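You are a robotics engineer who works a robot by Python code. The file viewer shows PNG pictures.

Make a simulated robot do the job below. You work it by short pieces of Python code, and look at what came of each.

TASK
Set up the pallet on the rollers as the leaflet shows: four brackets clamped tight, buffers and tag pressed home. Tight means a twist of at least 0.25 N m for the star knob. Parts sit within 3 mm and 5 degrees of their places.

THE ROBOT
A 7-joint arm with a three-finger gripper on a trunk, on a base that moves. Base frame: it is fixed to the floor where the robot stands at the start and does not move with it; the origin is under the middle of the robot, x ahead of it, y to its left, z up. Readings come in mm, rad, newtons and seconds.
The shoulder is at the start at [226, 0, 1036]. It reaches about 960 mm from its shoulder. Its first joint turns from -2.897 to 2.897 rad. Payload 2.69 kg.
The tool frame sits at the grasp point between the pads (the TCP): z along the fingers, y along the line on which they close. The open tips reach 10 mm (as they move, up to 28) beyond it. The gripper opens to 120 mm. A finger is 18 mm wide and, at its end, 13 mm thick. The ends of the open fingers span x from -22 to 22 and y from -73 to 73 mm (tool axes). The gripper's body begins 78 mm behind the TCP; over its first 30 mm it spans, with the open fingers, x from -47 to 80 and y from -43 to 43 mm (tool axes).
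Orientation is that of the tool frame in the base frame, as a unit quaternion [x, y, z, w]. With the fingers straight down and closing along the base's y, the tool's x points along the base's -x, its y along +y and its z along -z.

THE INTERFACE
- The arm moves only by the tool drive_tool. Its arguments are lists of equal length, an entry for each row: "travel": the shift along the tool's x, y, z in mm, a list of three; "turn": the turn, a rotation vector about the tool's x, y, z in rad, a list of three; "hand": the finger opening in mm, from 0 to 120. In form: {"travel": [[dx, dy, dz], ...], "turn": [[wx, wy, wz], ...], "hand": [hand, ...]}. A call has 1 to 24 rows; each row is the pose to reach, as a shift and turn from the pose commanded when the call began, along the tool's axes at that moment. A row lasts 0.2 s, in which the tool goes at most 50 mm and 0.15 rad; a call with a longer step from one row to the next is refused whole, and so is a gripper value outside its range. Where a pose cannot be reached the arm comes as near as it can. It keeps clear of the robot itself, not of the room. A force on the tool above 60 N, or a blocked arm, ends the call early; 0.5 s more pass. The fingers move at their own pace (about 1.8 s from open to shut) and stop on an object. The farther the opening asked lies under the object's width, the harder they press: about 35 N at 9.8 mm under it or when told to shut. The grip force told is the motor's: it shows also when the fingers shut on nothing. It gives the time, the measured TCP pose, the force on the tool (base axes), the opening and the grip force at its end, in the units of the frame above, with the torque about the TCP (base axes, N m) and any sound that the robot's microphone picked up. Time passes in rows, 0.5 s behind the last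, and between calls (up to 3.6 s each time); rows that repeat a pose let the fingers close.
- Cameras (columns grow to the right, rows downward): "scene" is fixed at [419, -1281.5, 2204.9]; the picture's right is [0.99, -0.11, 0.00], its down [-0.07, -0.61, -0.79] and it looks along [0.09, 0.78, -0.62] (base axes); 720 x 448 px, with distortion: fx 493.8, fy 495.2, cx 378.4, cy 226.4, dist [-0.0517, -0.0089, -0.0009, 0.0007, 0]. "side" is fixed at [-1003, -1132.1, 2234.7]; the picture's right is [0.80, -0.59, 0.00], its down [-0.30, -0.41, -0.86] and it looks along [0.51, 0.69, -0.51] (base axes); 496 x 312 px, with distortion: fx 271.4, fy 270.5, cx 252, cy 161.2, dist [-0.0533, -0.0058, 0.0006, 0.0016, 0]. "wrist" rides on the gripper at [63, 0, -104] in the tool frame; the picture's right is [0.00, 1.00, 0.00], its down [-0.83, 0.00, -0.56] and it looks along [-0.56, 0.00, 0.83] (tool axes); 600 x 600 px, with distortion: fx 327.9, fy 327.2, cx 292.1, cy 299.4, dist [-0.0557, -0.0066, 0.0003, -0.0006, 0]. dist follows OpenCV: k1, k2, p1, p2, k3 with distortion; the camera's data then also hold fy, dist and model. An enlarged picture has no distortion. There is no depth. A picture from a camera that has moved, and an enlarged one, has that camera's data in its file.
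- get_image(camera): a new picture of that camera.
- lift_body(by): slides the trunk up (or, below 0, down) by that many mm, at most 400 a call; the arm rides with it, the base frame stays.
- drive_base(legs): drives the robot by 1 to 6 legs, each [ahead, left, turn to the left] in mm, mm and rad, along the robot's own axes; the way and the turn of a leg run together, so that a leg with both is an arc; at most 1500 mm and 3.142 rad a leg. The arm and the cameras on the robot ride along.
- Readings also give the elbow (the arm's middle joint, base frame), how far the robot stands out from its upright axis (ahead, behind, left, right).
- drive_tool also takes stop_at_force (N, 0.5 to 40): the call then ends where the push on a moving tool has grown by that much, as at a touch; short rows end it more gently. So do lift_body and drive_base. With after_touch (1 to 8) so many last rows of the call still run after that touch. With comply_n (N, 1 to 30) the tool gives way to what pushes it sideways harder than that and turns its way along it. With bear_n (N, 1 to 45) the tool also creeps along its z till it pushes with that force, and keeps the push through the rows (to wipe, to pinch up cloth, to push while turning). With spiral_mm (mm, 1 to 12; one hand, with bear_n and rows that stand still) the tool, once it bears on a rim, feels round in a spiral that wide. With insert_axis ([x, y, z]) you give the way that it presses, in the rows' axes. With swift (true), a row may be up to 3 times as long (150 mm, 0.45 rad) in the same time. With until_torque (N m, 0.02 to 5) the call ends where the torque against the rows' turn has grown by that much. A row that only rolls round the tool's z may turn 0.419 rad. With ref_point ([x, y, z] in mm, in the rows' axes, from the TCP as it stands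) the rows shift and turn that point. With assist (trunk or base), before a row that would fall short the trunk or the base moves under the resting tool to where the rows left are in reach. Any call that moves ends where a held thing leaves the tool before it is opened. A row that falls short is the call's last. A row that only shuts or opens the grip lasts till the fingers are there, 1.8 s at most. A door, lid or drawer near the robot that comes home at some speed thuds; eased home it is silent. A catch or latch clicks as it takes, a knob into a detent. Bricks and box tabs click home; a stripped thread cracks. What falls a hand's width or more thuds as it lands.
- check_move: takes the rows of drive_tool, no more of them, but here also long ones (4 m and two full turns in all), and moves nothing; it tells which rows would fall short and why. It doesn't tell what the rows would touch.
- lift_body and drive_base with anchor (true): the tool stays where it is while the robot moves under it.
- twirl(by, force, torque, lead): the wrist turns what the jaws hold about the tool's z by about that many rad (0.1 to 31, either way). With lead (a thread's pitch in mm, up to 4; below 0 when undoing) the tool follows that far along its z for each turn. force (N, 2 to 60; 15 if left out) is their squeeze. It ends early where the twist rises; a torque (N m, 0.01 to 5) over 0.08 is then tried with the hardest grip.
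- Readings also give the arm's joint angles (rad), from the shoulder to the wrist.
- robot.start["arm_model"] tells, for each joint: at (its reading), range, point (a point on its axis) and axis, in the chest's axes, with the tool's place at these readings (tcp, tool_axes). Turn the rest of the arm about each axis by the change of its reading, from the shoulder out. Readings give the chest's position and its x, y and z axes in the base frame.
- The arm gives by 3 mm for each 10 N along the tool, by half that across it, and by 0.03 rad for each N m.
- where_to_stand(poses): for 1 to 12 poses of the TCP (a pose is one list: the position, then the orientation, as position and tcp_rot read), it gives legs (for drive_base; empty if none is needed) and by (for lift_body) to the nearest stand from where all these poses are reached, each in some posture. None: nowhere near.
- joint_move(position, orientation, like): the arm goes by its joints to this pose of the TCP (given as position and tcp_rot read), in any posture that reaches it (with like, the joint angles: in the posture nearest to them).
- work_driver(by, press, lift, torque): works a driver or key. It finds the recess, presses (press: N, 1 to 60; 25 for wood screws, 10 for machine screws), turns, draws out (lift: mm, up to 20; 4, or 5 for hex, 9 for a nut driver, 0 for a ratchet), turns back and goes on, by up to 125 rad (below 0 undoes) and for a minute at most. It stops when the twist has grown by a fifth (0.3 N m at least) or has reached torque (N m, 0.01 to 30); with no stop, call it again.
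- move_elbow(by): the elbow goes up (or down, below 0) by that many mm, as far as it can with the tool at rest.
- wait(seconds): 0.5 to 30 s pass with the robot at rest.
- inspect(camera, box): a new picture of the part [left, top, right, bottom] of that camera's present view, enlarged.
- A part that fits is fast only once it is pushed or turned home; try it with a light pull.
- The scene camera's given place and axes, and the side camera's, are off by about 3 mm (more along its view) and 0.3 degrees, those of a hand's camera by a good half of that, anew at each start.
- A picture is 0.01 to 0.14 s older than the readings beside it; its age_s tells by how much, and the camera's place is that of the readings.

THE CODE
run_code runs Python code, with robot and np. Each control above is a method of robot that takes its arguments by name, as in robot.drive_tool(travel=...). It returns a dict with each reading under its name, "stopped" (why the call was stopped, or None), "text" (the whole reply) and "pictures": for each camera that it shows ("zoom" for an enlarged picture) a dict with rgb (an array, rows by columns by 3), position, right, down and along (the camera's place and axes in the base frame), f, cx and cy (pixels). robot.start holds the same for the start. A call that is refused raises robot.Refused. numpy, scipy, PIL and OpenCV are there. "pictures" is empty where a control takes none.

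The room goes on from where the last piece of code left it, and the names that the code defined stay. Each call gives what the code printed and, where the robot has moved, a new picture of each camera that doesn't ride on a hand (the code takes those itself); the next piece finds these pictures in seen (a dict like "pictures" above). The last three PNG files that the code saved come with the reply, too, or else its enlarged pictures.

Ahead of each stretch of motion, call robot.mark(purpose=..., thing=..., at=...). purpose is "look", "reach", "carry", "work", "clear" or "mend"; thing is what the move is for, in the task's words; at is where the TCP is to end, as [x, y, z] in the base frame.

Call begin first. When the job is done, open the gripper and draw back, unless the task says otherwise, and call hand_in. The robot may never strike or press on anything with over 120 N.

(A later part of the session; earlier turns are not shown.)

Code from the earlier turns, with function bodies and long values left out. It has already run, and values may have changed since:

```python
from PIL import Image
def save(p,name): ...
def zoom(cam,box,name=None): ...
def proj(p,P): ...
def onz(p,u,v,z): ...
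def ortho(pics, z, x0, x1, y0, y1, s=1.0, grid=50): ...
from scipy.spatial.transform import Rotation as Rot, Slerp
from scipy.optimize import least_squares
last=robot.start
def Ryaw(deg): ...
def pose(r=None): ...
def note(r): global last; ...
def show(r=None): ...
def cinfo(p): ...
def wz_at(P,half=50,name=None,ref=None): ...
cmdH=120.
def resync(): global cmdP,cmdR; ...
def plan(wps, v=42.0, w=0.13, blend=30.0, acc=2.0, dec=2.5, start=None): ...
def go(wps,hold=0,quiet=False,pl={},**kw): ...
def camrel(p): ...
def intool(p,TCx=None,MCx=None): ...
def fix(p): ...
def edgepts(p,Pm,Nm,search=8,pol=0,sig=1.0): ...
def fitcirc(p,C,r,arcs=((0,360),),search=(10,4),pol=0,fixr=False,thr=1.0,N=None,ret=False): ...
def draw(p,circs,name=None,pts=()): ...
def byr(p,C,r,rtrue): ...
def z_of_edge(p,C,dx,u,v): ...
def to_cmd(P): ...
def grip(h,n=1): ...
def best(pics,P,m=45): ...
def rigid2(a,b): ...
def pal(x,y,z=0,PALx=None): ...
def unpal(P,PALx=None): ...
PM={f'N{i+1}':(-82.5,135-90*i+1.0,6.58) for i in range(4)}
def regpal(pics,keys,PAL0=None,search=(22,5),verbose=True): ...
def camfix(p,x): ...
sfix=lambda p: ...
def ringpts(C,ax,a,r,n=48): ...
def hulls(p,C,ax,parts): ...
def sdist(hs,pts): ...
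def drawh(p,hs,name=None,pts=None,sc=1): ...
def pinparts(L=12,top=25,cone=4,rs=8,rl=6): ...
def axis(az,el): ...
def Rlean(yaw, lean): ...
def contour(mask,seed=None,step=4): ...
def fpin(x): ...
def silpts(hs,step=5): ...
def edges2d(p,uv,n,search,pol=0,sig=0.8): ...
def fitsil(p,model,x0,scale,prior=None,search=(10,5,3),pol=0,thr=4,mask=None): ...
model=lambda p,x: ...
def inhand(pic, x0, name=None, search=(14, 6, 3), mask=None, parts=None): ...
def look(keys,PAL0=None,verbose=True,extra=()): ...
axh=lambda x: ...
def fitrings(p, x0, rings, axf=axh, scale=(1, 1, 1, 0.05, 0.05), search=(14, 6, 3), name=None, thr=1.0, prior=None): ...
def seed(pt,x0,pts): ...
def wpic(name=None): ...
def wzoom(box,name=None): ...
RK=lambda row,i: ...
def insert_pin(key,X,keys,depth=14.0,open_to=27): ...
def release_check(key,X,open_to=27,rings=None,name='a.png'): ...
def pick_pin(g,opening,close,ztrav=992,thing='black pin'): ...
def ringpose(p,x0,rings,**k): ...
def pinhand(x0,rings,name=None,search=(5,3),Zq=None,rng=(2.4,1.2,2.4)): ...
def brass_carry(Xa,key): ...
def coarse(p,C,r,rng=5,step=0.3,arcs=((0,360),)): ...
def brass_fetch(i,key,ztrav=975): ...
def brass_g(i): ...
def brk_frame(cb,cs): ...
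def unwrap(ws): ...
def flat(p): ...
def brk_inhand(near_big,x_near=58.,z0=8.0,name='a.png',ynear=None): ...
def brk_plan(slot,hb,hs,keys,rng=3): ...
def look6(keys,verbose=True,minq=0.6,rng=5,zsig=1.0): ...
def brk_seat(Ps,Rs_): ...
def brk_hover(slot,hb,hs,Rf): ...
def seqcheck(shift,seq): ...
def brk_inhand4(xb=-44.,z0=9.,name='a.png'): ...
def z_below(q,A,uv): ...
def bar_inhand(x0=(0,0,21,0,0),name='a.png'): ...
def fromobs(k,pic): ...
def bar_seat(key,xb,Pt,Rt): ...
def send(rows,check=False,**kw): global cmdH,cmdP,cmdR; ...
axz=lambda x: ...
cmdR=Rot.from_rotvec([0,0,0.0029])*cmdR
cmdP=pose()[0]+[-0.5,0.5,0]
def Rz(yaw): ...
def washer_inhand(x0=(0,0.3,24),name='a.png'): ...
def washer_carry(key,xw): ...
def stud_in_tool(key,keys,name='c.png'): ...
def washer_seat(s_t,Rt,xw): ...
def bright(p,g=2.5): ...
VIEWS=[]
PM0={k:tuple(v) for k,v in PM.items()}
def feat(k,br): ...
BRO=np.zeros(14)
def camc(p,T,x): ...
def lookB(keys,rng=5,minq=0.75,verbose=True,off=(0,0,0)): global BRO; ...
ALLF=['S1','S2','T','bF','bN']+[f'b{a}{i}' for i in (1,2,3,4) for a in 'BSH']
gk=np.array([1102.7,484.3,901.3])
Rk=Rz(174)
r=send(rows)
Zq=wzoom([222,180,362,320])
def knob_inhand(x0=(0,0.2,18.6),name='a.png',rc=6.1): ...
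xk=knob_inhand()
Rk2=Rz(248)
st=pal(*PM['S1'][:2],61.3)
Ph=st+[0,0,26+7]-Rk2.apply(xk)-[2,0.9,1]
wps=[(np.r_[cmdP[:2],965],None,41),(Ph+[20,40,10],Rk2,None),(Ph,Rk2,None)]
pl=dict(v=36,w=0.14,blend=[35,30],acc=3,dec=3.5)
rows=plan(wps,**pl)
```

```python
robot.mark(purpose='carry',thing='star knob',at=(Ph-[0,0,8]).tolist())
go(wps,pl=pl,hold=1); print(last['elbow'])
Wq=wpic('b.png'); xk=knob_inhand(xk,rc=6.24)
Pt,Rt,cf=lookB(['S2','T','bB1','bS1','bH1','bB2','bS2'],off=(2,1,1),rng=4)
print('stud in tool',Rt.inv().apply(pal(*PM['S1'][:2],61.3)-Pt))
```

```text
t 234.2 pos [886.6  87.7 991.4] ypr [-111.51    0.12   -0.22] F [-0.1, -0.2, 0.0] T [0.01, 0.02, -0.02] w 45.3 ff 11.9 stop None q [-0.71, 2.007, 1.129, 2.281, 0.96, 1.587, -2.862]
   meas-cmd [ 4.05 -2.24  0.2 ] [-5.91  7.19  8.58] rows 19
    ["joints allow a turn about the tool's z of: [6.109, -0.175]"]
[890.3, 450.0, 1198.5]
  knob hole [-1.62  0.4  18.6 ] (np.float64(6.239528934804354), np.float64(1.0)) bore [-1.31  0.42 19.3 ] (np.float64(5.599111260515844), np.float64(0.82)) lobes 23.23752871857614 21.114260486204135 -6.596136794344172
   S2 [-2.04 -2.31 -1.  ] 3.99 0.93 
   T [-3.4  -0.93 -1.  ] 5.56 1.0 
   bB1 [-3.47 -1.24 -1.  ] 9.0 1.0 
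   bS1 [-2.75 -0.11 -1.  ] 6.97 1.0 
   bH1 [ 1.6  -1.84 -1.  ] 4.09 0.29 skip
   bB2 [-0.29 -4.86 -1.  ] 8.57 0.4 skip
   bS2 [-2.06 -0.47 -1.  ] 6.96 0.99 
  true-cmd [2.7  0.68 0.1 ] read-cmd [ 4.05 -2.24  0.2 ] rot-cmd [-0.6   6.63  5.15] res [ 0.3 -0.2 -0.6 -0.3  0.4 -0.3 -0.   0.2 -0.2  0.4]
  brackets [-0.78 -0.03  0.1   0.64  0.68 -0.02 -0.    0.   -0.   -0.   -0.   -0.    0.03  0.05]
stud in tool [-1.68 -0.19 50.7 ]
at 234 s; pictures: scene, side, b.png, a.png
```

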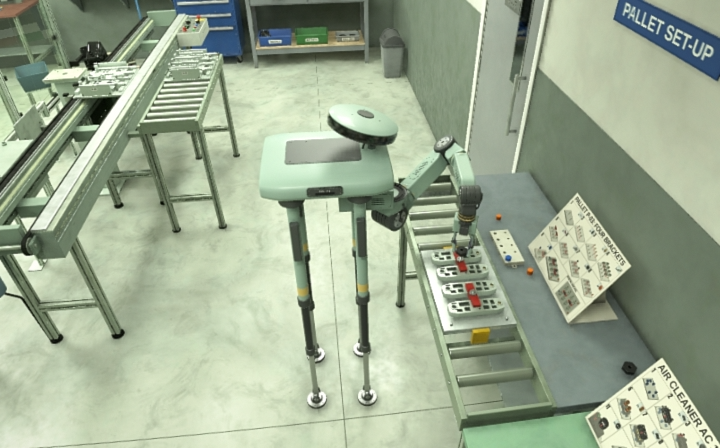

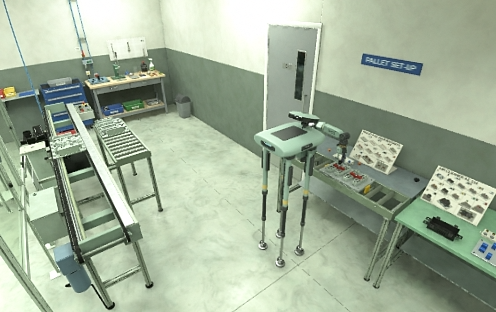

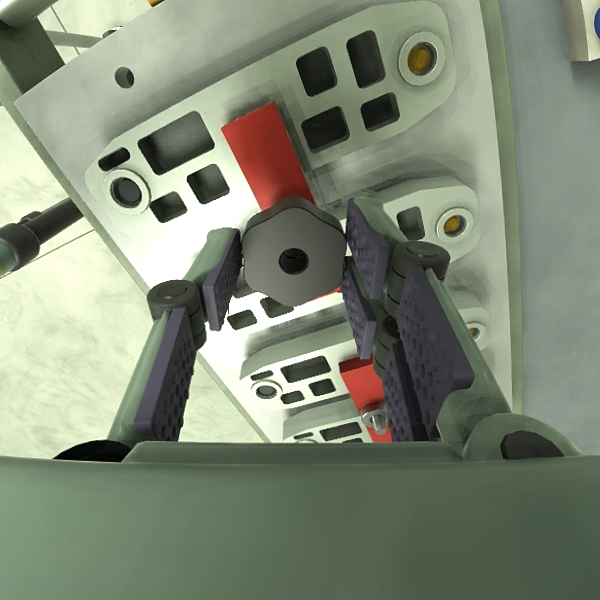

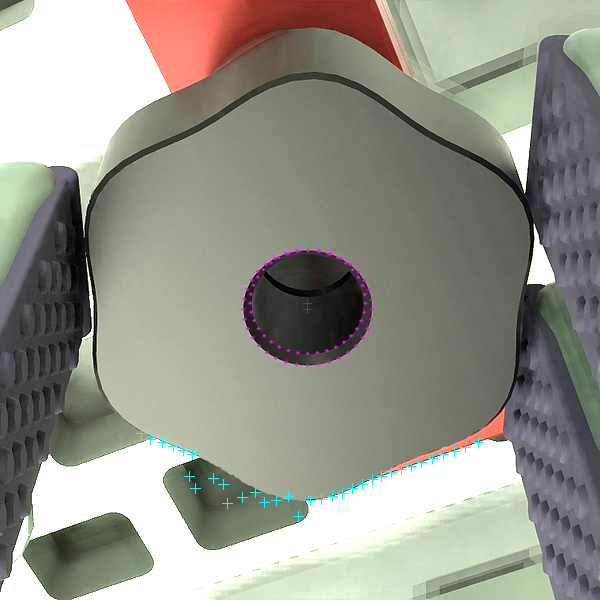

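```python
def knob_down(key,Pt,Rt,xk):
    dn=Rt.apply([0,0,1]); Rc=Rot.from_rotvec(0.8*np.cross(dn,[0,0,-1.]))
    bot=Pt+Rc.apply(Rt.apply(xk+[0,0,26])); d=pal(*PM[key][:2],61.3)-bot; print('  move',d)
    Pa=cmdP+d; Rn=Rc*cmdR
    rows=[(Pa+[0,0,z],Rn,cmdH) for z in (3.5,1,-1,-3,-5,-7,-9,-11,-13)]
    r=send(rows,stop_at_force=4); show(); print('  cmd below first level',Pa[2]-cmdP[2]); return Pa
Pa=knob_down('S1',Pt,Rt,xk)
xk2=knob_inhand(xk,rc=6.24)
Pt,Rt,cf=lookB(['S2','T','bB1','bS1','bS2'],off=(2.5,0.7,0),rng=3,verbose=False)
print('stud in tool',Rt.inv().apply(pal(*PM['S1'][:2],61.3)-Pt))
SZ=zoom('scene',[440,240,480,270],'c.png')
```

```text
move [-0.64  0.22 -6.1 ]
t 236.3 pos [884.   88.5 979.8] ypr [-111.51    0.12   -0.22] F [-1.0, 0.2, 0.6] T [-0.02, -0.03, 0.02] w 45.3 ff 11.7 stop stopped in row 8: the force on the tool changed by as much as was asked; the commanded pose now lies on the row's line, as far along as the tool got q [-0.71, 1.991, 1.148, 2.302, 0.983, 1.573, -2.873]
  cmd below first level 5.3041747965653485
  knob hole [-1.6  0.4 18.6] (np.float64(6.228315142200059), np.float64(1.0)) bore [-1.3   0.42 19.3 ] (np.float64(5.602758198090246), np.float64(0.8)) lobes 22.653801469673812 20.64631010792427 1.303655015664198
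  true-cmd [ 2.67  0.53 -0.57] read-cmd [ 2.09 -1.66  0.  ] rot-cmd [-2.39 10.16  4.76] res [-0.7 -0.4  0.8 -0.  -0.1 -0.  -0.   0.2]
stud in tool [-1.35  0.47 38.63]
at 236 s; pictures: scene, side, a.png, c.png
```

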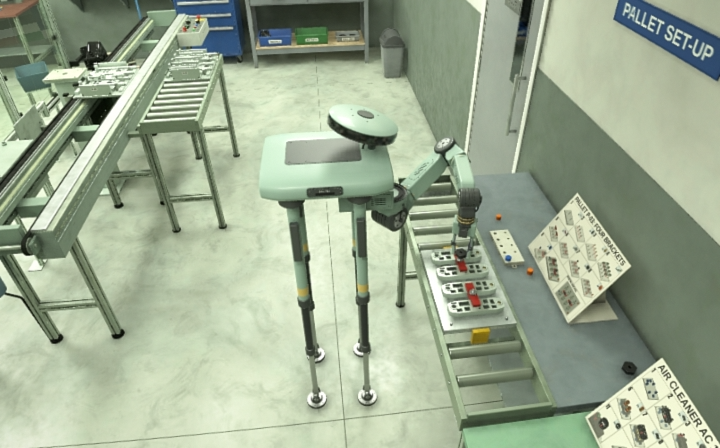

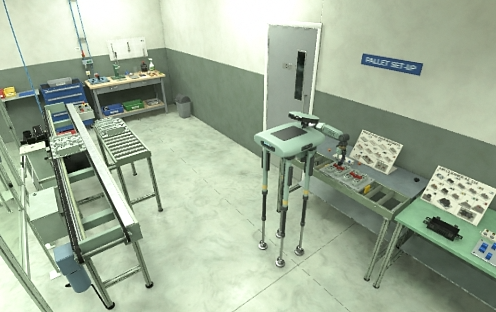

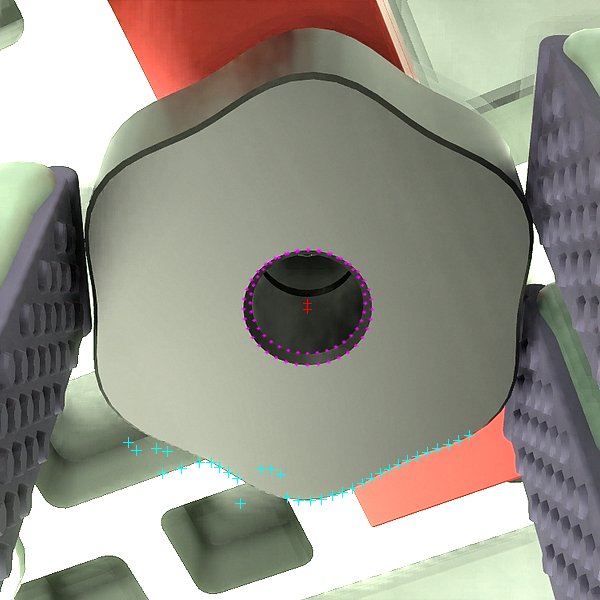

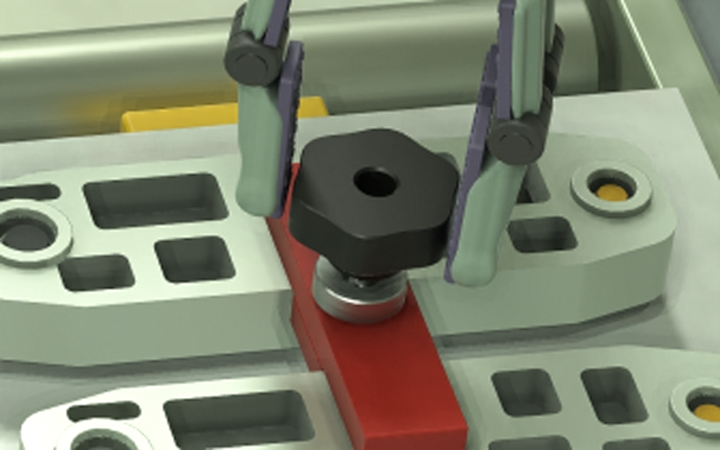

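```python
def turn_knob(xk,total,n,bear=5,tq=0.2):
    global cmdP,cmdR
    ref=[float(xk[0]),float(xk[1]),0.]
    sp=np.minimum(1,np.minimum((np.arange(n)+1)/2,(n-np.arange(n))/2)); ang=np.cumsum(sp)/sp.sum()*total
    z0=pose()[0][2]; q0=last['joint angles'][6]
    r=note(robot.drive_tool(travel=[[0,0,0]]*n,turn=[[0,0,float(a)] for a in ang],hand=[cmdH]*n,ref_point=ref,bear_n=bear,until_torque=tq))
    show(); print([l for l in r['text'].split('\n')[13:]])
    done=total if not r['stopped'] else r['joint angles'][6]-q0
    A=cmdP+cmdR.apply(ref); cmdR=cmdR*Rot.from_rotvec([0,0,done]); cmdP=A-cmdR.apply(ref); cmdP[2]+=pose()[0][2]-z0
    return r
robot.mark(purpose='work',thing='star knob',at=(cmdP-[0,0,5.6]).tolist())
r=turn_knob(xk2,5.9,17)
Wq=wpic('b.png'); xk3=knob_inhand(xk,rc=6.24)
Pt,Rt,cf=lookB(['S2','T','bB1','bS1','bS2','bB2','bH1'],off=(2.5,0.7,0),rng=3,verbose=True)
print('stud in tool',Rt.inv().apply(pal(*PM['S1'][:2],61.3)-Pt))
SZ=zoom('scene',[440,240,480,270],'c.png')
```

```text
t 240.2 pos [883.6  89.4 977.6] ypr [-89.84  -0.32   0.  ] F [1.5, 0.6, 2.8] T [-0.01, -0.02, 0.04] w 45.3 ff 12.1 stop None q [-0.45, 1.536, 0.967, 2.309, 1.166, 2.032, 2.773]
['chest position: [530.2, 263.5, 1034.0]', 'chest axes: [[1.0, 0.0074, 0.0], [-0.0074, 1.0, 0.0], [0.0, 0.0, 1.0]]']
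  knob hole [-1.64  0.45 18.6 ] (np.float64(6.237404780893698), np.float64(1.0)) bore [-1.59  0.45 19.3 ] (np.float64(5.429705095550715), np.float64(1.0)) lobes 22.639338075120726 20.488440639539782 -0.6746809851696942
   bB1 [-2.78 -0.63  0.  ] 8.97 1.0 
   bS1 [-2.71 -0.03  0.  ] 6.92 1.0 
   bS2 [-3.67 -0.73  0.  ] 7.17 0.42 skip
   bB2 [-2.52 -0.29  0.  ] 8.98 0.46 skip
   bH1 [-2.44  0.44  0.  ] 4.29 0.1 skip
  true-cmd [ 2.58  0.32 -0.07] read-cmd [ 2.31 -0.73  0.  ] rot-cmd [0.34 3.6  2.47] res [ 0.  -0.1  0.   0. ]
  brackets [-0.82  0.02  0.09  0.65  0.69  0.02  0.    0.    0.   -0.   -0.   -0.    0.06  0.07]
stud in tool [-1.29  0.4  36.92]
at 240 s; pictures: scene, side, b.png, a.png, c.png
```

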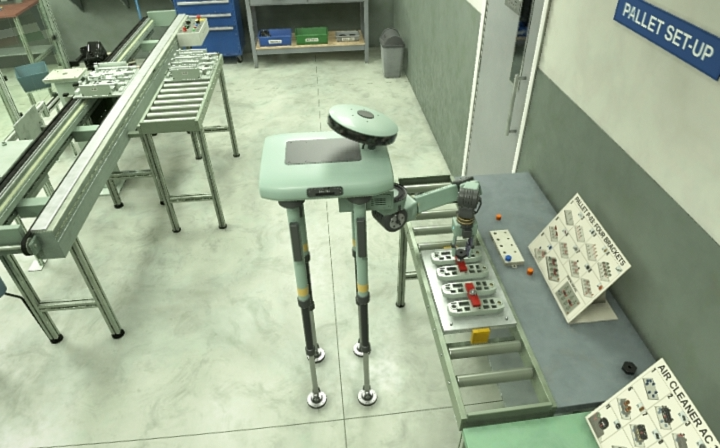

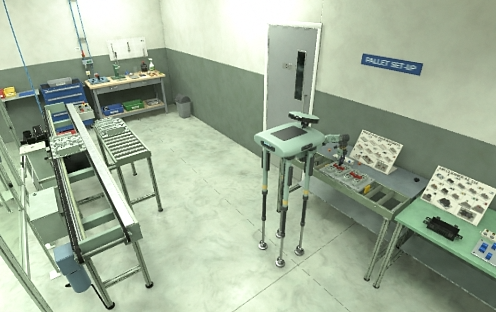

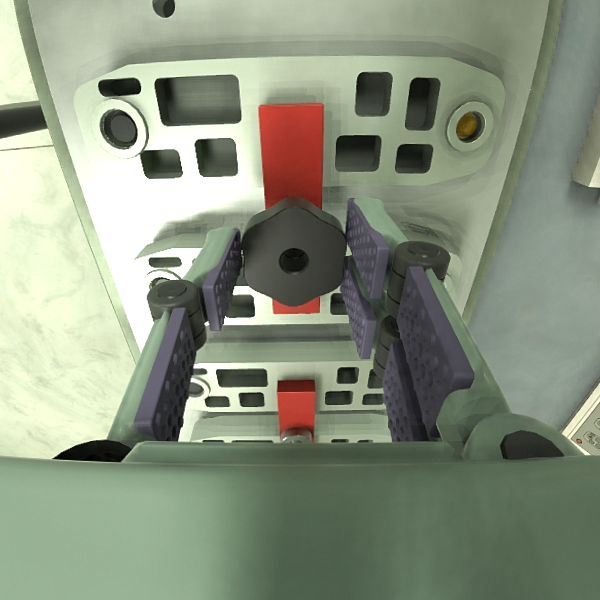

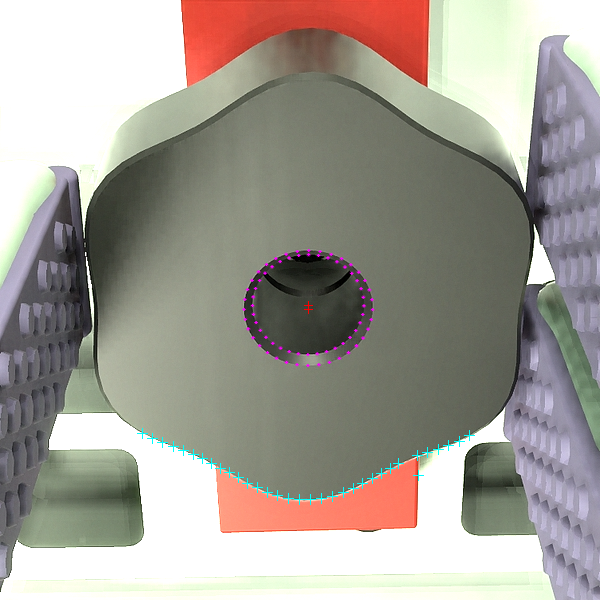

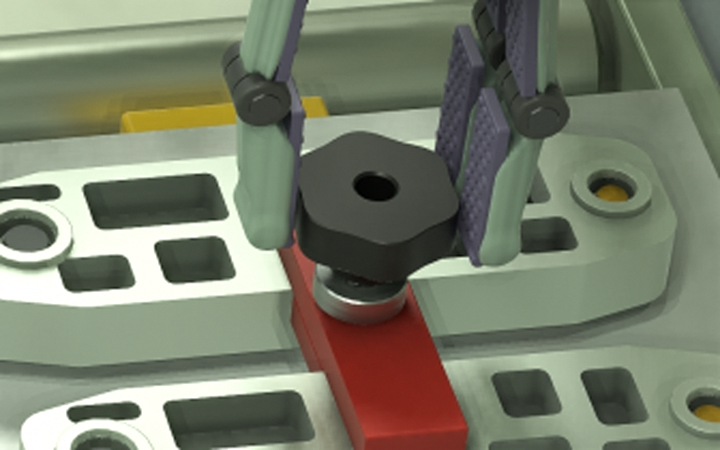

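```python
import inspect as _i
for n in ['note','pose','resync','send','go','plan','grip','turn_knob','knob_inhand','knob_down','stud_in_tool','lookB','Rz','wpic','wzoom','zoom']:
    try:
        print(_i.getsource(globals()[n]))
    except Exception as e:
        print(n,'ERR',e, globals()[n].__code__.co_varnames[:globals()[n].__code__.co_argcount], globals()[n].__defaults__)
print(last.keys())
print(last['text'])
print(cmdP,cmdR,cmdH)
p=wpic('w_now')
```

```text
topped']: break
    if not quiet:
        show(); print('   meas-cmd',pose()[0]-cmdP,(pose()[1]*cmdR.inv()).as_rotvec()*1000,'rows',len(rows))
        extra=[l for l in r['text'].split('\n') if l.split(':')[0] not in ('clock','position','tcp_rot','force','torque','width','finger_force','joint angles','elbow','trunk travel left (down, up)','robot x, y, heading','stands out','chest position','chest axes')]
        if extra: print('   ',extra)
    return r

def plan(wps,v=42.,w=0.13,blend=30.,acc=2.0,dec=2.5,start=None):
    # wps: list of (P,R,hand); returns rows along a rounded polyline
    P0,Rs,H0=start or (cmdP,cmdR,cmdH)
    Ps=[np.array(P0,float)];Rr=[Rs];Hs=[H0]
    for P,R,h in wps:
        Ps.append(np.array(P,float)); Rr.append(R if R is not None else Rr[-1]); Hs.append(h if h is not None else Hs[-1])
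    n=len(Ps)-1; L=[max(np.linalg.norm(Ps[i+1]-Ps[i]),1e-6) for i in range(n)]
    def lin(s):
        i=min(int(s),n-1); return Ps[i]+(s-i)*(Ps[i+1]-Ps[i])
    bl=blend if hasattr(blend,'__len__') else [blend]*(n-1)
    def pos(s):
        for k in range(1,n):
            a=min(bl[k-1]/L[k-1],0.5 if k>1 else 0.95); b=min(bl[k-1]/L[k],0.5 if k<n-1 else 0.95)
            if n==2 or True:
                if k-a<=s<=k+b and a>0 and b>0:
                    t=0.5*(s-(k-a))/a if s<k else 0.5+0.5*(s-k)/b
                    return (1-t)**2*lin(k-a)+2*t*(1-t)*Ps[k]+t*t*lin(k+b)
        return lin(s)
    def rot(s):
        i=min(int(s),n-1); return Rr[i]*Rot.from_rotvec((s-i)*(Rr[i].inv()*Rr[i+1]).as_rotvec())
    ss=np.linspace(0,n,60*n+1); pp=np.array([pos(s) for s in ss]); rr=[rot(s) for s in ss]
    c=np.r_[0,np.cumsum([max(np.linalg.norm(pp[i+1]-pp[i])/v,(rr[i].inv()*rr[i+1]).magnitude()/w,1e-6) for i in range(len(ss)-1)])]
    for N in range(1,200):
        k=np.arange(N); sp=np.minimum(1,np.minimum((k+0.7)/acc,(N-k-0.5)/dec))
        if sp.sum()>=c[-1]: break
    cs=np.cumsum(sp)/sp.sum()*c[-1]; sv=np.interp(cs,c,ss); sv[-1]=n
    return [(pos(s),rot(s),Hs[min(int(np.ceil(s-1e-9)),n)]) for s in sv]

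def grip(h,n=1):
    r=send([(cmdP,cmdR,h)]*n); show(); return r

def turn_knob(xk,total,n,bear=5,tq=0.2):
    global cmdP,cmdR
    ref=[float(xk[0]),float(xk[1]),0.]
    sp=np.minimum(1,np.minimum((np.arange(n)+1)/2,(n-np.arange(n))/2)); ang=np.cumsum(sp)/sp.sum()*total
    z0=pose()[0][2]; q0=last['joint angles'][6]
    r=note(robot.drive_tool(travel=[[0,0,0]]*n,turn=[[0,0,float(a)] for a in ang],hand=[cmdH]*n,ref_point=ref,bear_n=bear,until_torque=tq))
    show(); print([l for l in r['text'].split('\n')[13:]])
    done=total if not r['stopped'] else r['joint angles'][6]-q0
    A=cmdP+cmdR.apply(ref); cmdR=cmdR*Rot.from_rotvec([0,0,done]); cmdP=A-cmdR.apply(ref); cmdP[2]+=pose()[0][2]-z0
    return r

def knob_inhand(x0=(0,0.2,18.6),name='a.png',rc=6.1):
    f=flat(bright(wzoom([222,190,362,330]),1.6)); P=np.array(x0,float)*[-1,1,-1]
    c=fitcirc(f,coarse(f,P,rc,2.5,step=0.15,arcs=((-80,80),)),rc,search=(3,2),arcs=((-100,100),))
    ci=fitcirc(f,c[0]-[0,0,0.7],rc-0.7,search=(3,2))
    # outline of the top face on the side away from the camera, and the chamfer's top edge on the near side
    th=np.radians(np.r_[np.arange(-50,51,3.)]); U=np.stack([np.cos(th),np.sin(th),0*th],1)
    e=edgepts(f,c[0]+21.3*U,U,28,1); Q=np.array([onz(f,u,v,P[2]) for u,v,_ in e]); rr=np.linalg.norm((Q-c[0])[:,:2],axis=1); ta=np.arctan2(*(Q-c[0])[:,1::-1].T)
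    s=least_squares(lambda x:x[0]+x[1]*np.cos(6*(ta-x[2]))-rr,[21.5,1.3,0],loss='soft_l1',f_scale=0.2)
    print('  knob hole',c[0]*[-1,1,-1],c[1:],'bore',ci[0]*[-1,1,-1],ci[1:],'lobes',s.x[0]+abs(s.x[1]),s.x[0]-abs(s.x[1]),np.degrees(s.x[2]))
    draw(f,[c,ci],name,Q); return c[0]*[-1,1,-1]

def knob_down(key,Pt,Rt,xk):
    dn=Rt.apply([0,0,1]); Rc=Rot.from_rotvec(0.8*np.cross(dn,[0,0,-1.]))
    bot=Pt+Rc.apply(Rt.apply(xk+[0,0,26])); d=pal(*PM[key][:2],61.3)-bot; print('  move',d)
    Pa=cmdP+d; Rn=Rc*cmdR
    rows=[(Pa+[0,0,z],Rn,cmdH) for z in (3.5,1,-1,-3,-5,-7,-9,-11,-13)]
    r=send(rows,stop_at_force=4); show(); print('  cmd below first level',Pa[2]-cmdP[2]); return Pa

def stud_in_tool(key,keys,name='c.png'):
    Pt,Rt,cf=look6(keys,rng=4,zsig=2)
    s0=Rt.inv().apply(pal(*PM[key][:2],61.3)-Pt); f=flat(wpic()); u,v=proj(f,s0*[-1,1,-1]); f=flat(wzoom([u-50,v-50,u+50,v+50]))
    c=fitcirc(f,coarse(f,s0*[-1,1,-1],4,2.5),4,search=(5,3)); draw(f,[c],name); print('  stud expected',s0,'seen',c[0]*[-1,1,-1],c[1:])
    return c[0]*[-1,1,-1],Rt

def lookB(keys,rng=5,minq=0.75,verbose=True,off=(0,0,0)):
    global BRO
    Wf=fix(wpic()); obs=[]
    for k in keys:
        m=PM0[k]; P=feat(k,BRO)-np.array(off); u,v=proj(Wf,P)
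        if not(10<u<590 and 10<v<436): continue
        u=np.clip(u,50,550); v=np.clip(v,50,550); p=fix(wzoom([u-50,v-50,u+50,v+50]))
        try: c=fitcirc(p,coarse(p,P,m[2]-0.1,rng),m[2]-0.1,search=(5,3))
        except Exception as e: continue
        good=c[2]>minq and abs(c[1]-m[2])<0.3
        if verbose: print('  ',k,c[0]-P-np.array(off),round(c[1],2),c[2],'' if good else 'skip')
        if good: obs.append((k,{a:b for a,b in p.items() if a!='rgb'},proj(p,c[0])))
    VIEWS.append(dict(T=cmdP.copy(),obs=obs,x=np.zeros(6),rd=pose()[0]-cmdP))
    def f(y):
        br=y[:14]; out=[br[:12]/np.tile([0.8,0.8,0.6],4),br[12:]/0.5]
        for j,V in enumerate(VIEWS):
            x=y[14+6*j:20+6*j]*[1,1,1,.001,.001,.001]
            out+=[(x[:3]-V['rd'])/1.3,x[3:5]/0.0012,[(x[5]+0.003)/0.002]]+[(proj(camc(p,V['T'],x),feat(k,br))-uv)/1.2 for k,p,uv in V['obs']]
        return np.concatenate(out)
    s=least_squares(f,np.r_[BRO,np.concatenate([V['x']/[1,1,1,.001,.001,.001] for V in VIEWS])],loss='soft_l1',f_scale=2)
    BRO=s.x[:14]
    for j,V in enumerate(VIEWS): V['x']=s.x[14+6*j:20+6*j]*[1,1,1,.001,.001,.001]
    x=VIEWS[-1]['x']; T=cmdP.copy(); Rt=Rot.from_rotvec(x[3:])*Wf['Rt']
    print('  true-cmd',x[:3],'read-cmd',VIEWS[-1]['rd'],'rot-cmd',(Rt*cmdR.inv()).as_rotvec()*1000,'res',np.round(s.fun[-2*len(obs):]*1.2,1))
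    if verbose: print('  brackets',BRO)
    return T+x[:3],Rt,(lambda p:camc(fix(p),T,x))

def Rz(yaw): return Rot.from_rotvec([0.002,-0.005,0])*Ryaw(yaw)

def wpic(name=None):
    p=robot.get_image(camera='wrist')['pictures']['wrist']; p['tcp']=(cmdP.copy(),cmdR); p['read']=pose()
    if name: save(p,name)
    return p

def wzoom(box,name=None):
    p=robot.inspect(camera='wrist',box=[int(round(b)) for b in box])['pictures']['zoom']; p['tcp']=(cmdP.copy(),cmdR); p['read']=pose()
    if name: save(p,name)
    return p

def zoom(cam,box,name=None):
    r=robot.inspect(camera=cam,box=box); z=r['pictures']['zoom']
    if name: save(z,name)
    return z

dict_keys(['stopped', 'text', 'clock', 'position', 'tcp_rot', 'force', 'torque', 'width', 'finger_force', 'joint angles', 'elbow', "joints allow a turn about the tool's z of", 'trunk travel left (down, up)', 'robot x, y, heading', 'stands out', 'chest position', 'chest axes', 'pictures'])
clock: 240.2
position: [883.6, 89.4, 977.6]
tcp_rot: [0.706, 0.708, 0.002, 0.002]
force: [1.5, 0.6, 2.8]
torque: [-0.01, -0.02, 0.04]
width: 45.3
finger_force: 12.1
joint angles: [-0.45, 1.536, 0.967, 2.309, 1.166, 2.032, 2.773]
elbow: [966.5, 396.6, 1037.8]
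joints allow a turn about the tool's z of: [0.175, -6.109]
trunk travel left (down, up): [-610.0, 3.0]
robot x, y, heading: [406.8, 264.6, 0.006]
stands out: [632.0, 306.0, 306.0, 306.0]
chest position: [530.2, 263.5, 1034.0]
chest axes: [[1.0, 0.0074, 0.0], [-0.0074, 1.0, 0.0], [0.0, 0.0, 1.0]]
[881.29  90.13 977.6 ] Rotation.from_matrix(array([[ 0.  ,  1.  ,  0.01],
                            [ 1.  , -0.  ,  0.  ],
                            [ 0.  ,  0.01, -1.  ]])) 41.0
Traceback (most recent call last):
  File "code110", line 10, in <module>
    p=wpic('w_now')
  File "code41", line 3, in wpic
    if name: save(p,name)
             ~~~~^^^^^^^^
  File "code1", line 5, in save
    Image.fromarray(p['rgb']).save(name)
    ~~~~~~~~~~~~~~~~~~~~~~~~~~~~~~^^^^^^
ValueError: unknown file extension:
at 240 s; pictures: none, as the robot has not moved
```

```python
p=wpic('w_now.png')
```

```text
at 240 s; pictures: w_now.png
```

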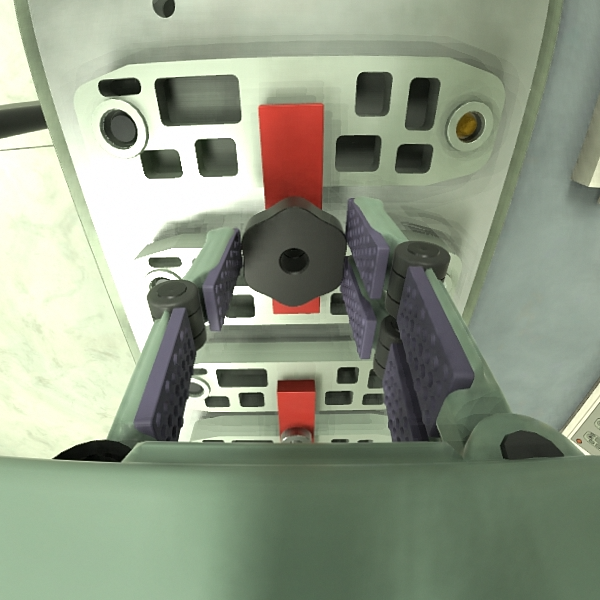

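```python
xk=knob_inhand((-1.6,0.4,18.6),rc=6.24); print(xk)
robot.mark(purpose='work',thing='star knob',at=[float(v) for v in pal(*PM['S1'][:2],98.3)])
P1=cmdP+cmdR.apply([xk[0],xk[1],0]); R1=cmdR
rows=[(cmdP,cmdR,55.),(P1,R1,55.)]+[(P1,R1*Rot.from_rotvec([0,0,-a]),55.) for a in np.cumsum([0.2,0.41,0.41,0.41,0.41,0.41,0.35,0.17])]
r=send(rows); show(); print(r['text'])
xk=knob_inhand((0,0,18.6),rc=6.24)
```

```text
  knob hole [-1.63  0.45 18.6 ] (np.float64(6.239574711676478), np.float64(1.0)) bore [-1.59  0.45 19.3 ] (np.float64(5.430438410835971), np.float64(1.0)) lobes 22.642340756148517 20.493322520914038 -0.6912817454189291
[-1.63  0.45 18.6 ]
t 243.1 pos [884.7  90.2 976.5] ypr [69.06 -0.16 -0.03] F [0.8, 0.9, 0.3] T [0.02, -0.03, 0.02] w 55.1 ff 0.1 stop None q [-0.67, 1.916, 1.131, 2.306, 1.025, 1.637, 0.208]
clock: 243.1
position: [884.7, 90.2, 976.5]
tcp_rot: [-0.567, 0.824, -0.001, 0.001]
force: [0.8, 0.9, 0.3]
torque: [0.02, -0.03, 0.02]
width: 55.1
finger_force: 0.1
joint angles: [-0.67, 1.916, 1.131, 2.306, 1.025, 1.637, 0.208]
elbow: [908.2, 447.2, 1167.8]
joints allow a turn about the tool's z of: [2.967, -3.316]
trunk travel left (down, up): [-610.0, 3.0]
robot x, y, heading: [406.9, 264.6, 0.006]
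stands out: [579.0, 306.0, 306.0, 306.0]
chest position: [529.9, 262.6, 1032.2]
chest axes: [[1.0, 0.0075, 0.0001], [-0.0075, 1.0, -0.0001], [-0.0001, 0.0001, 1.0]]
  knob hole [-0.96  0.29 18.6 ] (np.float64(6.315107833362818), np.float64(1.0)) bore [-0.89  0.3  19.3 ] (np.float64(5.506332573562456), np.float64(0.99)) lobes 23.09231850683085 20.843656122733833 20.18321838645638
at 243 s; pictures: scene, side, a.png
```

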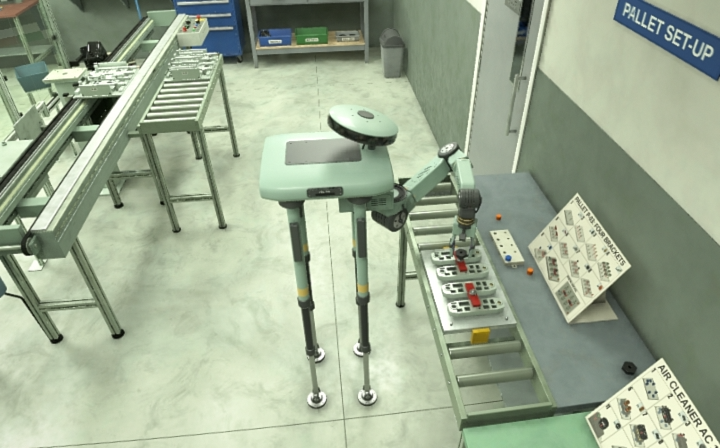

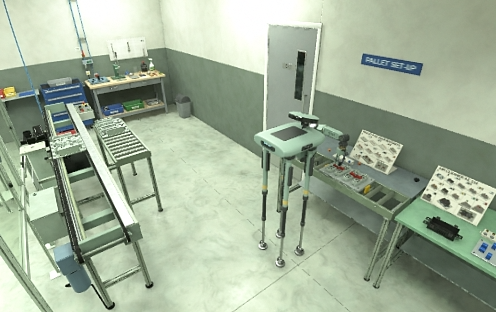

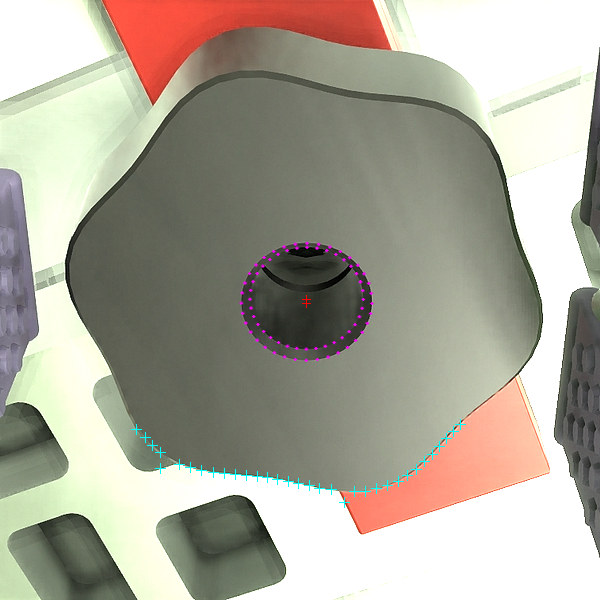

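```python
robot.mark(purpose='work',thing='star knob',at=[float(v) for v in pal(*PM['S1'][:2],93.5)])
r=note(robot.twirl(by=26,force=15,torque=0.4,lead=1.5)); print(r['text'])
p=wpic('w.png')
```

```text
clock: 303.2
position: [884.3, 91.3, 971.7]
tcp_rot: [0.649, 0.761, -0.002, 0.0]
force: [1.1, -1.4, -0.8]
mean force: [-0.22, -0.09, -0.42]
torque: [-0.02, -0.01, -0.01]
width: 66.9
finger_force: 0.0
joint angles: [-0.459, 1.539, 0.979, 2.309, 1.168, 2.018, 2.628]
elbow: [962.6, 401.1, 1036.9]
trunk travel left (down, up): [-609.0, 4.0]
robot x, y, heading: [406.8, 264.6, 0.006]
stands out: [630.0, 306.0, 306.0, 306.0]
chest position: [530.0, 263.6, 1029.6]
chest axes: [[1.0, 0.0075, 0.0], [-0.0075, 1.0, 0.0], [0.0, 0.0, 1.0]]
fingers rolled: 18.326
strokes: 7
at 303 s; pictures: scene, side, w.png
```

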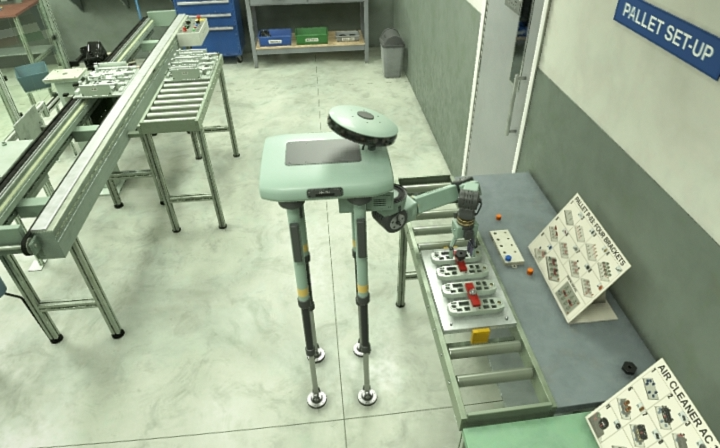

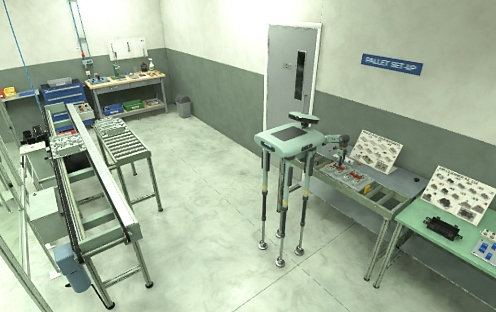

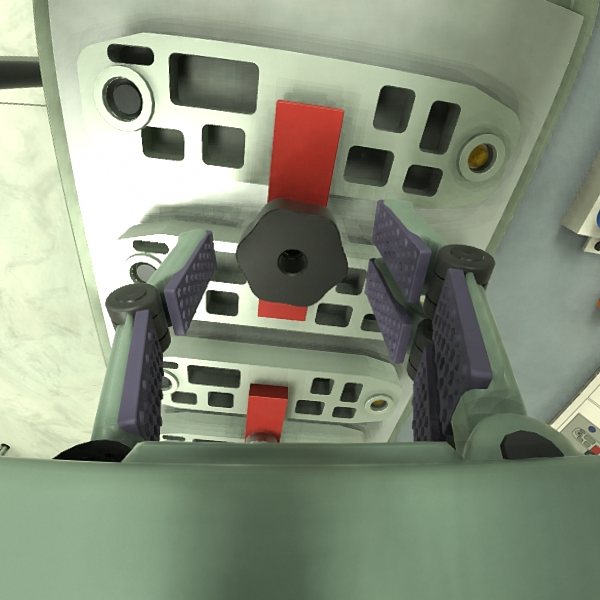

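```python
print({k:v for k,v in r.items() if k not in('pictures','text')})
resync(); cmdH=67.
xk=knob_inhand((0,0,17),rc=6.24)
Pt,Rt,cf=lookB(['T','bB1','bS1','bH1','bB2','bS2','bH2'])
print(Pt, Rt.inv().apply(pal(*PM['S1'][:2],75.7)-Pt))
z=zoom('scene',[430,235,500,280],'z.png')
```

```text
{'stopped': None, 'clock': 303.2, 'position': [884.3, 91.3, 971.7], 'tcp_rot': [0.649, 0.761, -0.002, 0.0], 'force': [1.1, -1.4, -0.8], 'mean force': [-0.22, -0.09, -0.42], 'torque': [-0.02, -0.01, -0.01], 'width': 66.9, 'finger_force': 0.0, 'joint angles': [-0.459, 1.539, 0.979, 2.309, 1.168, 2.018, 2.628], 'elbow': [962.6, 401.1, 1036.9], 'trunk travel left (down, up)': [-609.0, 4.0], 'robot x, y, heading': [406.8, 264.6, 0.006], 'stands out': [630.0, 306.0, 306.0, 306.0], 'chest position': [530.0, 263.6, 1029.6], 'chest axes': [[1.0, 0.0075, 0.0], [-0.0075, 1.0, 0.0], [0.0, 0.0, 1.0]], 'fingers rolled': 18.326, 'strokes': 7}
  knob hole [-1.3  -0.12 17.  ] (np.float64(6.27142578937073), np.float64(1.0)) bore [-1.25 -0.13 17.7 ] (np.float64(5.454766974365265), np.float64(1.0)) lobes 22.847306908610012 20.55893340646389 19.276055112047707
   bB1 [-0.44  1.06  0.  ] 8.98 1.0 
   bS1 [0.26 1.56 0.  ] 6.96 1.0 
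   bH1 [0.83 0.18 0.  ] 7.86 0.19 skip
   bB2 [-0.25  1.14  0.  ] 9.04 0.69 skip
   bS2 [2.62 2.51 0.  ] 6.77 0.52 skip
   bH2 [4.03 1.75 0.  ] 4.49 0.3 skip
  true-cmd [ 0.   -1.36 -0.66] read-cmd [0. 0. 0.] rot-cmd [ 2.58 -0.31 -2.34] res [ 0.   0.  -0.1  0. ]
  brackets [-0.82  0.03  0.09  0.65  0.69  0.02  0.    0.   -0.   -0.   -0.   -0.    0.07  0.07]
[884.3   89.94 971.04] [-0.74 -0.01 16.04]
at 303 s; pictures: a.png, z.png
```

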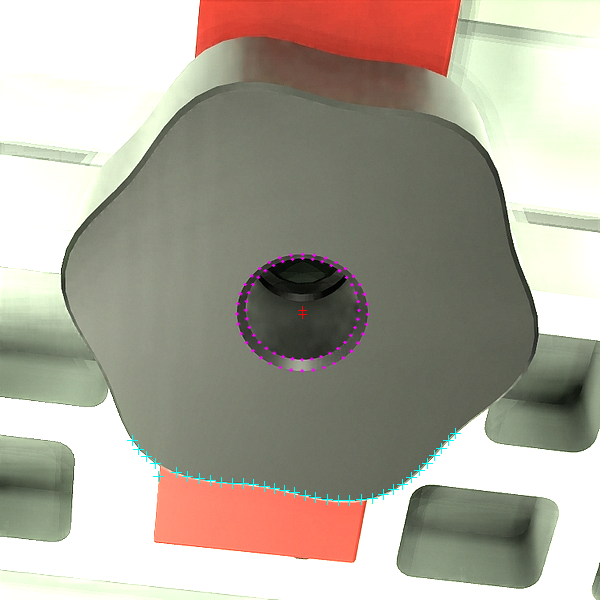

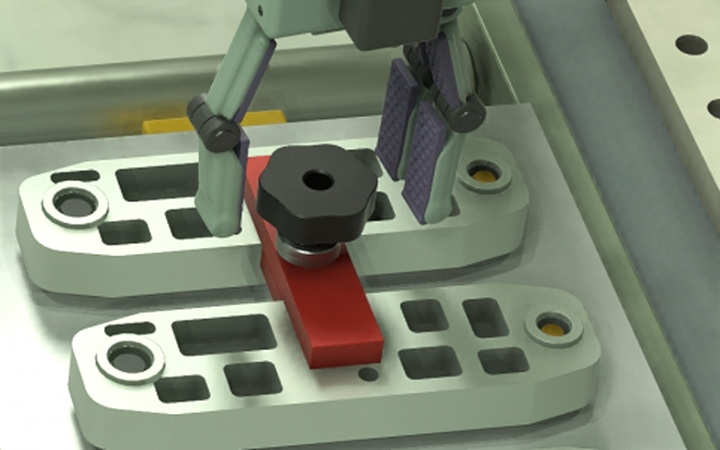

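```python
robot.mark(purpose='work',thing='star knob',at=[float(v) for v in pal(*PM['S1'][:2],92)])
r=note(robot.twirl(by=10,force=15,torque=0.4,lead=1.5)); print(r['text'])
resync(); cmdH=float(round(r['width']))
p=wpic('w.png'); xk=knob_inhand((0,0,16.4),rc=6.24)
```

```text
clock: 325.0
position: [884.1, 91.0, 971.3]
tcp_rot: [-0.435, 0.9, -0.001, 0.001]
force: [0.3, 0.1, -1.2]
mean force: [0.24, -0.04, 0.04]
torque: [0.0, 0.01, 0.02]
width: 66.5
finger_force: 0.0
joint angles: [-0.675, 1.925, 1.14, 2.313, 1.026, 1.623, 0.52]
elbow: [908.3, 449.1, 1168.3]
trunk travel left (down, up): [-607.0, 6.0]
robot x, y, heading: [406.8, 264.6, 0.006]
stands out: [578.0, 306.0, 306.0, 306.0]
chest position: [530.0, 263.6, 1029.6]
chest axes: [[1.0, 0.0075, 0.0], [-0.0075, 1.0, 0.0], [0.0, 0.0, 1.0]]
fingers rolled: 1.501
strokes: 3
stopped: the twist at the wrist rose to the torque asked for
  knob hole [-1.01 -0.22 16.4 ] (np.float64(6.23272150768219), np.float64(1.0)) bore [-0.95 -0.22 17.1 ] (np.float64(5.429463978045099), np.float64(1.0)) lobes 22.71351871616388 20.50657406968669 15.159201805000166
at 325 s; pictures: scene, side, w.png, a.png
```

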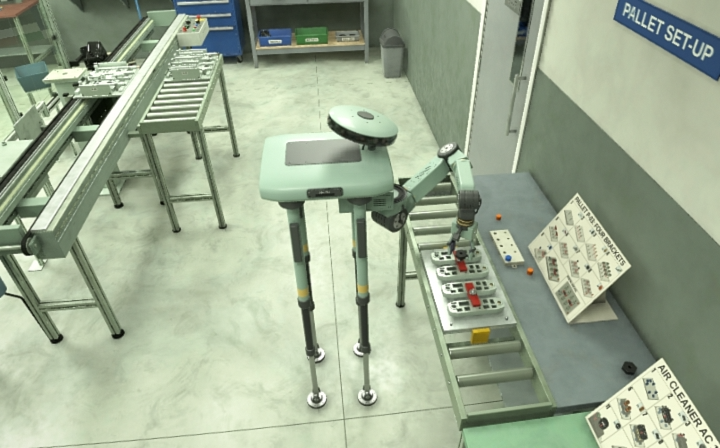

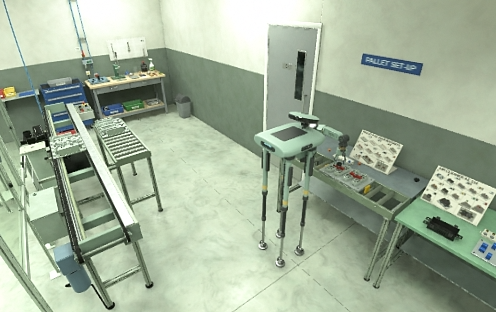

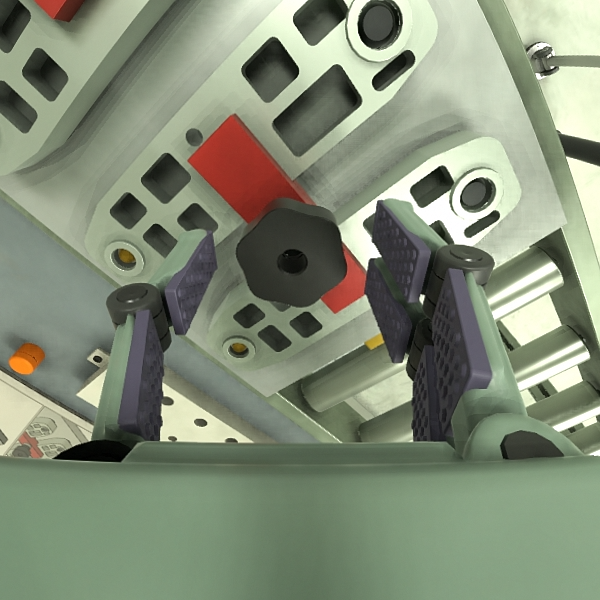

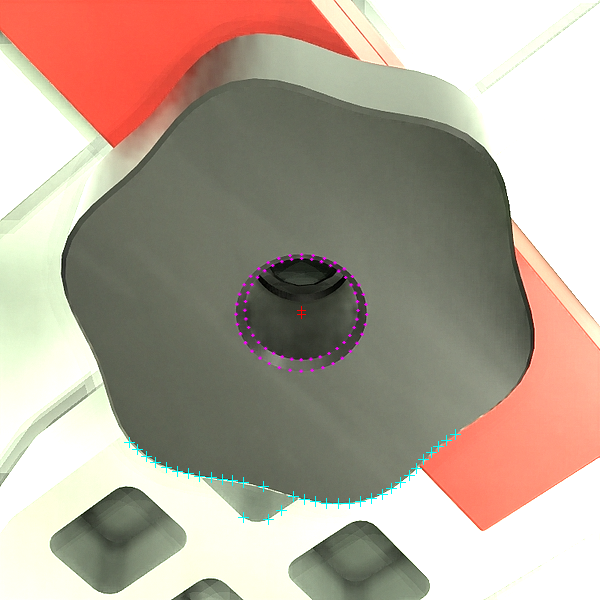

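```python
Pt,Rt,cf=lookB(['bB1','bS1','bH1','bB2','bS2','bH2','bB3'])
W=cf(wpic())
for uv in [(234,113),(188,162)]:
    print(unpal(onz(W,*uv,879.3+41.7)))
im=ortho([W],879.3+41.7,840,930,10,170,s=5,grid=0); Image.fromarray(im).save('o.png')
# reach tests from candidate stands
def test_stand(sh,targets):
    cur=np.array([last['chest position'][0]+100,last['chest position'][1]+0.7]); d=np.r_[cur-np.array(sh),0]
    out=[]
    for nm,P,yaw in targets:
        t=send([(np.array(P)+d+[0,0,100],Rz(yaw),50),(np.array(P)+d,Rz(yaw),50)],check=True)
        out.append(nm+': '+t.replace('\n',' | ')[:170])
    print(sh); print('\n'.join('   '+o for o in out))
S2=pal(*PM['S2'][:2],92); print(S2,PM['bF'],PM['bN'],PM['T'])
tg=[('knob2',(1326.5,-429,901),0),('S2',S2,0),('S2+',S2,90),('S2-',S2,-60),('buf2',(1142,52,892),0),('bF',pal(97.5,-190,35),0),('bN',pal(-102.5,-190,35),0)]
for sh in [(660,-330),(670,-380),(660,-400),(690,-330)]:
    test_stand(sh,tg)
print(robot.where_to_stand(poses=[list(map(float,P))+Rz(y).as_quat().tolist() for n,P,y in tg[:6]])['text'])
```

```text
bB1 [0.04 1.83 0.  ] 9.0 1.0 
   bS1 [0.68 2.47 0.  ] 6.94 0.99 
   bH1 [ 4.92 -5.45  0.  ] 3.73 0.54 skip
   bB2 [0.31 1.94 0.  ] 8.98 0.9 
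   bS2 [0.93 2.21 0.  ] 6.92 0.98 
   bH2 [0.77 2.1  0.  ] 3.96 1.0 
  true-cmd [-0.36 -1.93 -0.62] read-cmd [0. 0. 0.] rot-cmd [-4.   -2.99 -4.13] res [ 0.   0.9  0.5 -0.  -0.4 -0.   0.4  0.2 -0.4 -1.1]
  brackets [-0.84 -0.01  0.1   0.61  0.82 -0.09  0.   -0.   -0.    0.   -0.    0.    0.    0.13]
[-16.9   34.14  41.7 ]
[12.37 34.72 41.7 ]
[888.55 -90.8  971.3 ] (97.5, -190.0, 2.9, 12.0) (-102.5, -190.0, 2.9, 12.0) (np.float64(-62.52030052098745), np.float64(188.20769522090504), 5.58)
(660, -330)
   knob2: every row is in reach
   S2: every row is in reach
   S2+: every row is in reach
   S2-: would fall short: row 1, 2 (row 1: joint 6, 7 at its end (1 is at the shoulder); short by 89.0 mm and 0.401 rad; another posture of the arm reaches the last pose; with as
   buf2: would fall short: row 1, 2 (row 1: joint 6, 7 at its end (1 is at the shoulder); short by 40.0 mm and 0.07 rad; another posture of the arm reaches the last pose; with ass
   bF: every row is in reach
   bN: would fall short: row 1, 2 (row 1: joint 4 at its end (1 is at the shoulder); short by 143.0 mm and 0.384 rad; the last pose is in reach with the trunk moved by -100.0 mm
(670, -380)
   knob2: every row is in reach
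   S2: every row is in reach
   S2+: every row is in reach
   S2-: would fall short: row 1, 2 (row 1: joint 6, 7 at its end (1 is at the shoulder); short by 119.0 mm and 0.489 rad; another posture of the arm reaches the last pose; with a
   buf2: would fall short: row 1, 2 (row 1: joint 6, 7 at its end (1 is at the shoulder); short by 72.0 mm and 0.105 rad; another posture of the arm reaches the last pose; with as
   bF: every row is in reach
   bN: would fall short: row 1, 2 (row 1: joint 4 at its end (1 is at the shoulder); short by 180.0 mm and 0.419 rad; the last pose is in reach with the trunk moved by -50.0 mm;
(660, -400)
   knob2: every row is in reach
   S2: every row is in reach
   S2+: every row is in reach
   S2-: would fall short: row 1, 2 (row 1: joint 6, 7 at its end (1 is at the shoulder); short by 131.0 mm and 0.524 rad; another posture of the arm reaches the last pose; with a
   buf2: would fall short: row 1, 2 (row 1: joint 7 at its end (1 is at the shoulder); short by 88.0 mm and 0.122 rad; another posture of the arm reaches the last pose; with assis
   bF: every row is in reach
   bN: would fall short: row 1, 2 (row 1: the arm would meet the robot's body; short by 17.0 mm and 0.035 rad; another posture of the arm reaches the last pose; with assist the 
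(690, -330)
   knob2: every row is in reach
   S2: every row is in reach
   S2+: every row is in reach
   S2-: would fall short: row 1, 2 (row 1: joint 6, 7 at its end (1 is at the shoulder); short by 90.0 mm and 0.401 rad; another posture of the arm reaches the last pose; with as
   buf2: would fall short: row 1, 2 (row 1: joint 6, 7 at its end (1 is at the shoulder); short by 33.0 mm and 0.052 rad; another posture of the arm reaches the last pose; with as
   bF: every row is in reach
   bN: would fall short: row 1, 2 (row 1: joint 4 at its end (1 is at the shoulder); short by 196.0 mm and 0.506 rad; the last pose is in reach with the trunk moved by -100.0 mm
legs: [[150.0, -450.0, 0.0]]
by: -100.0
at 325 s; pictures: scene, side, o.png
```

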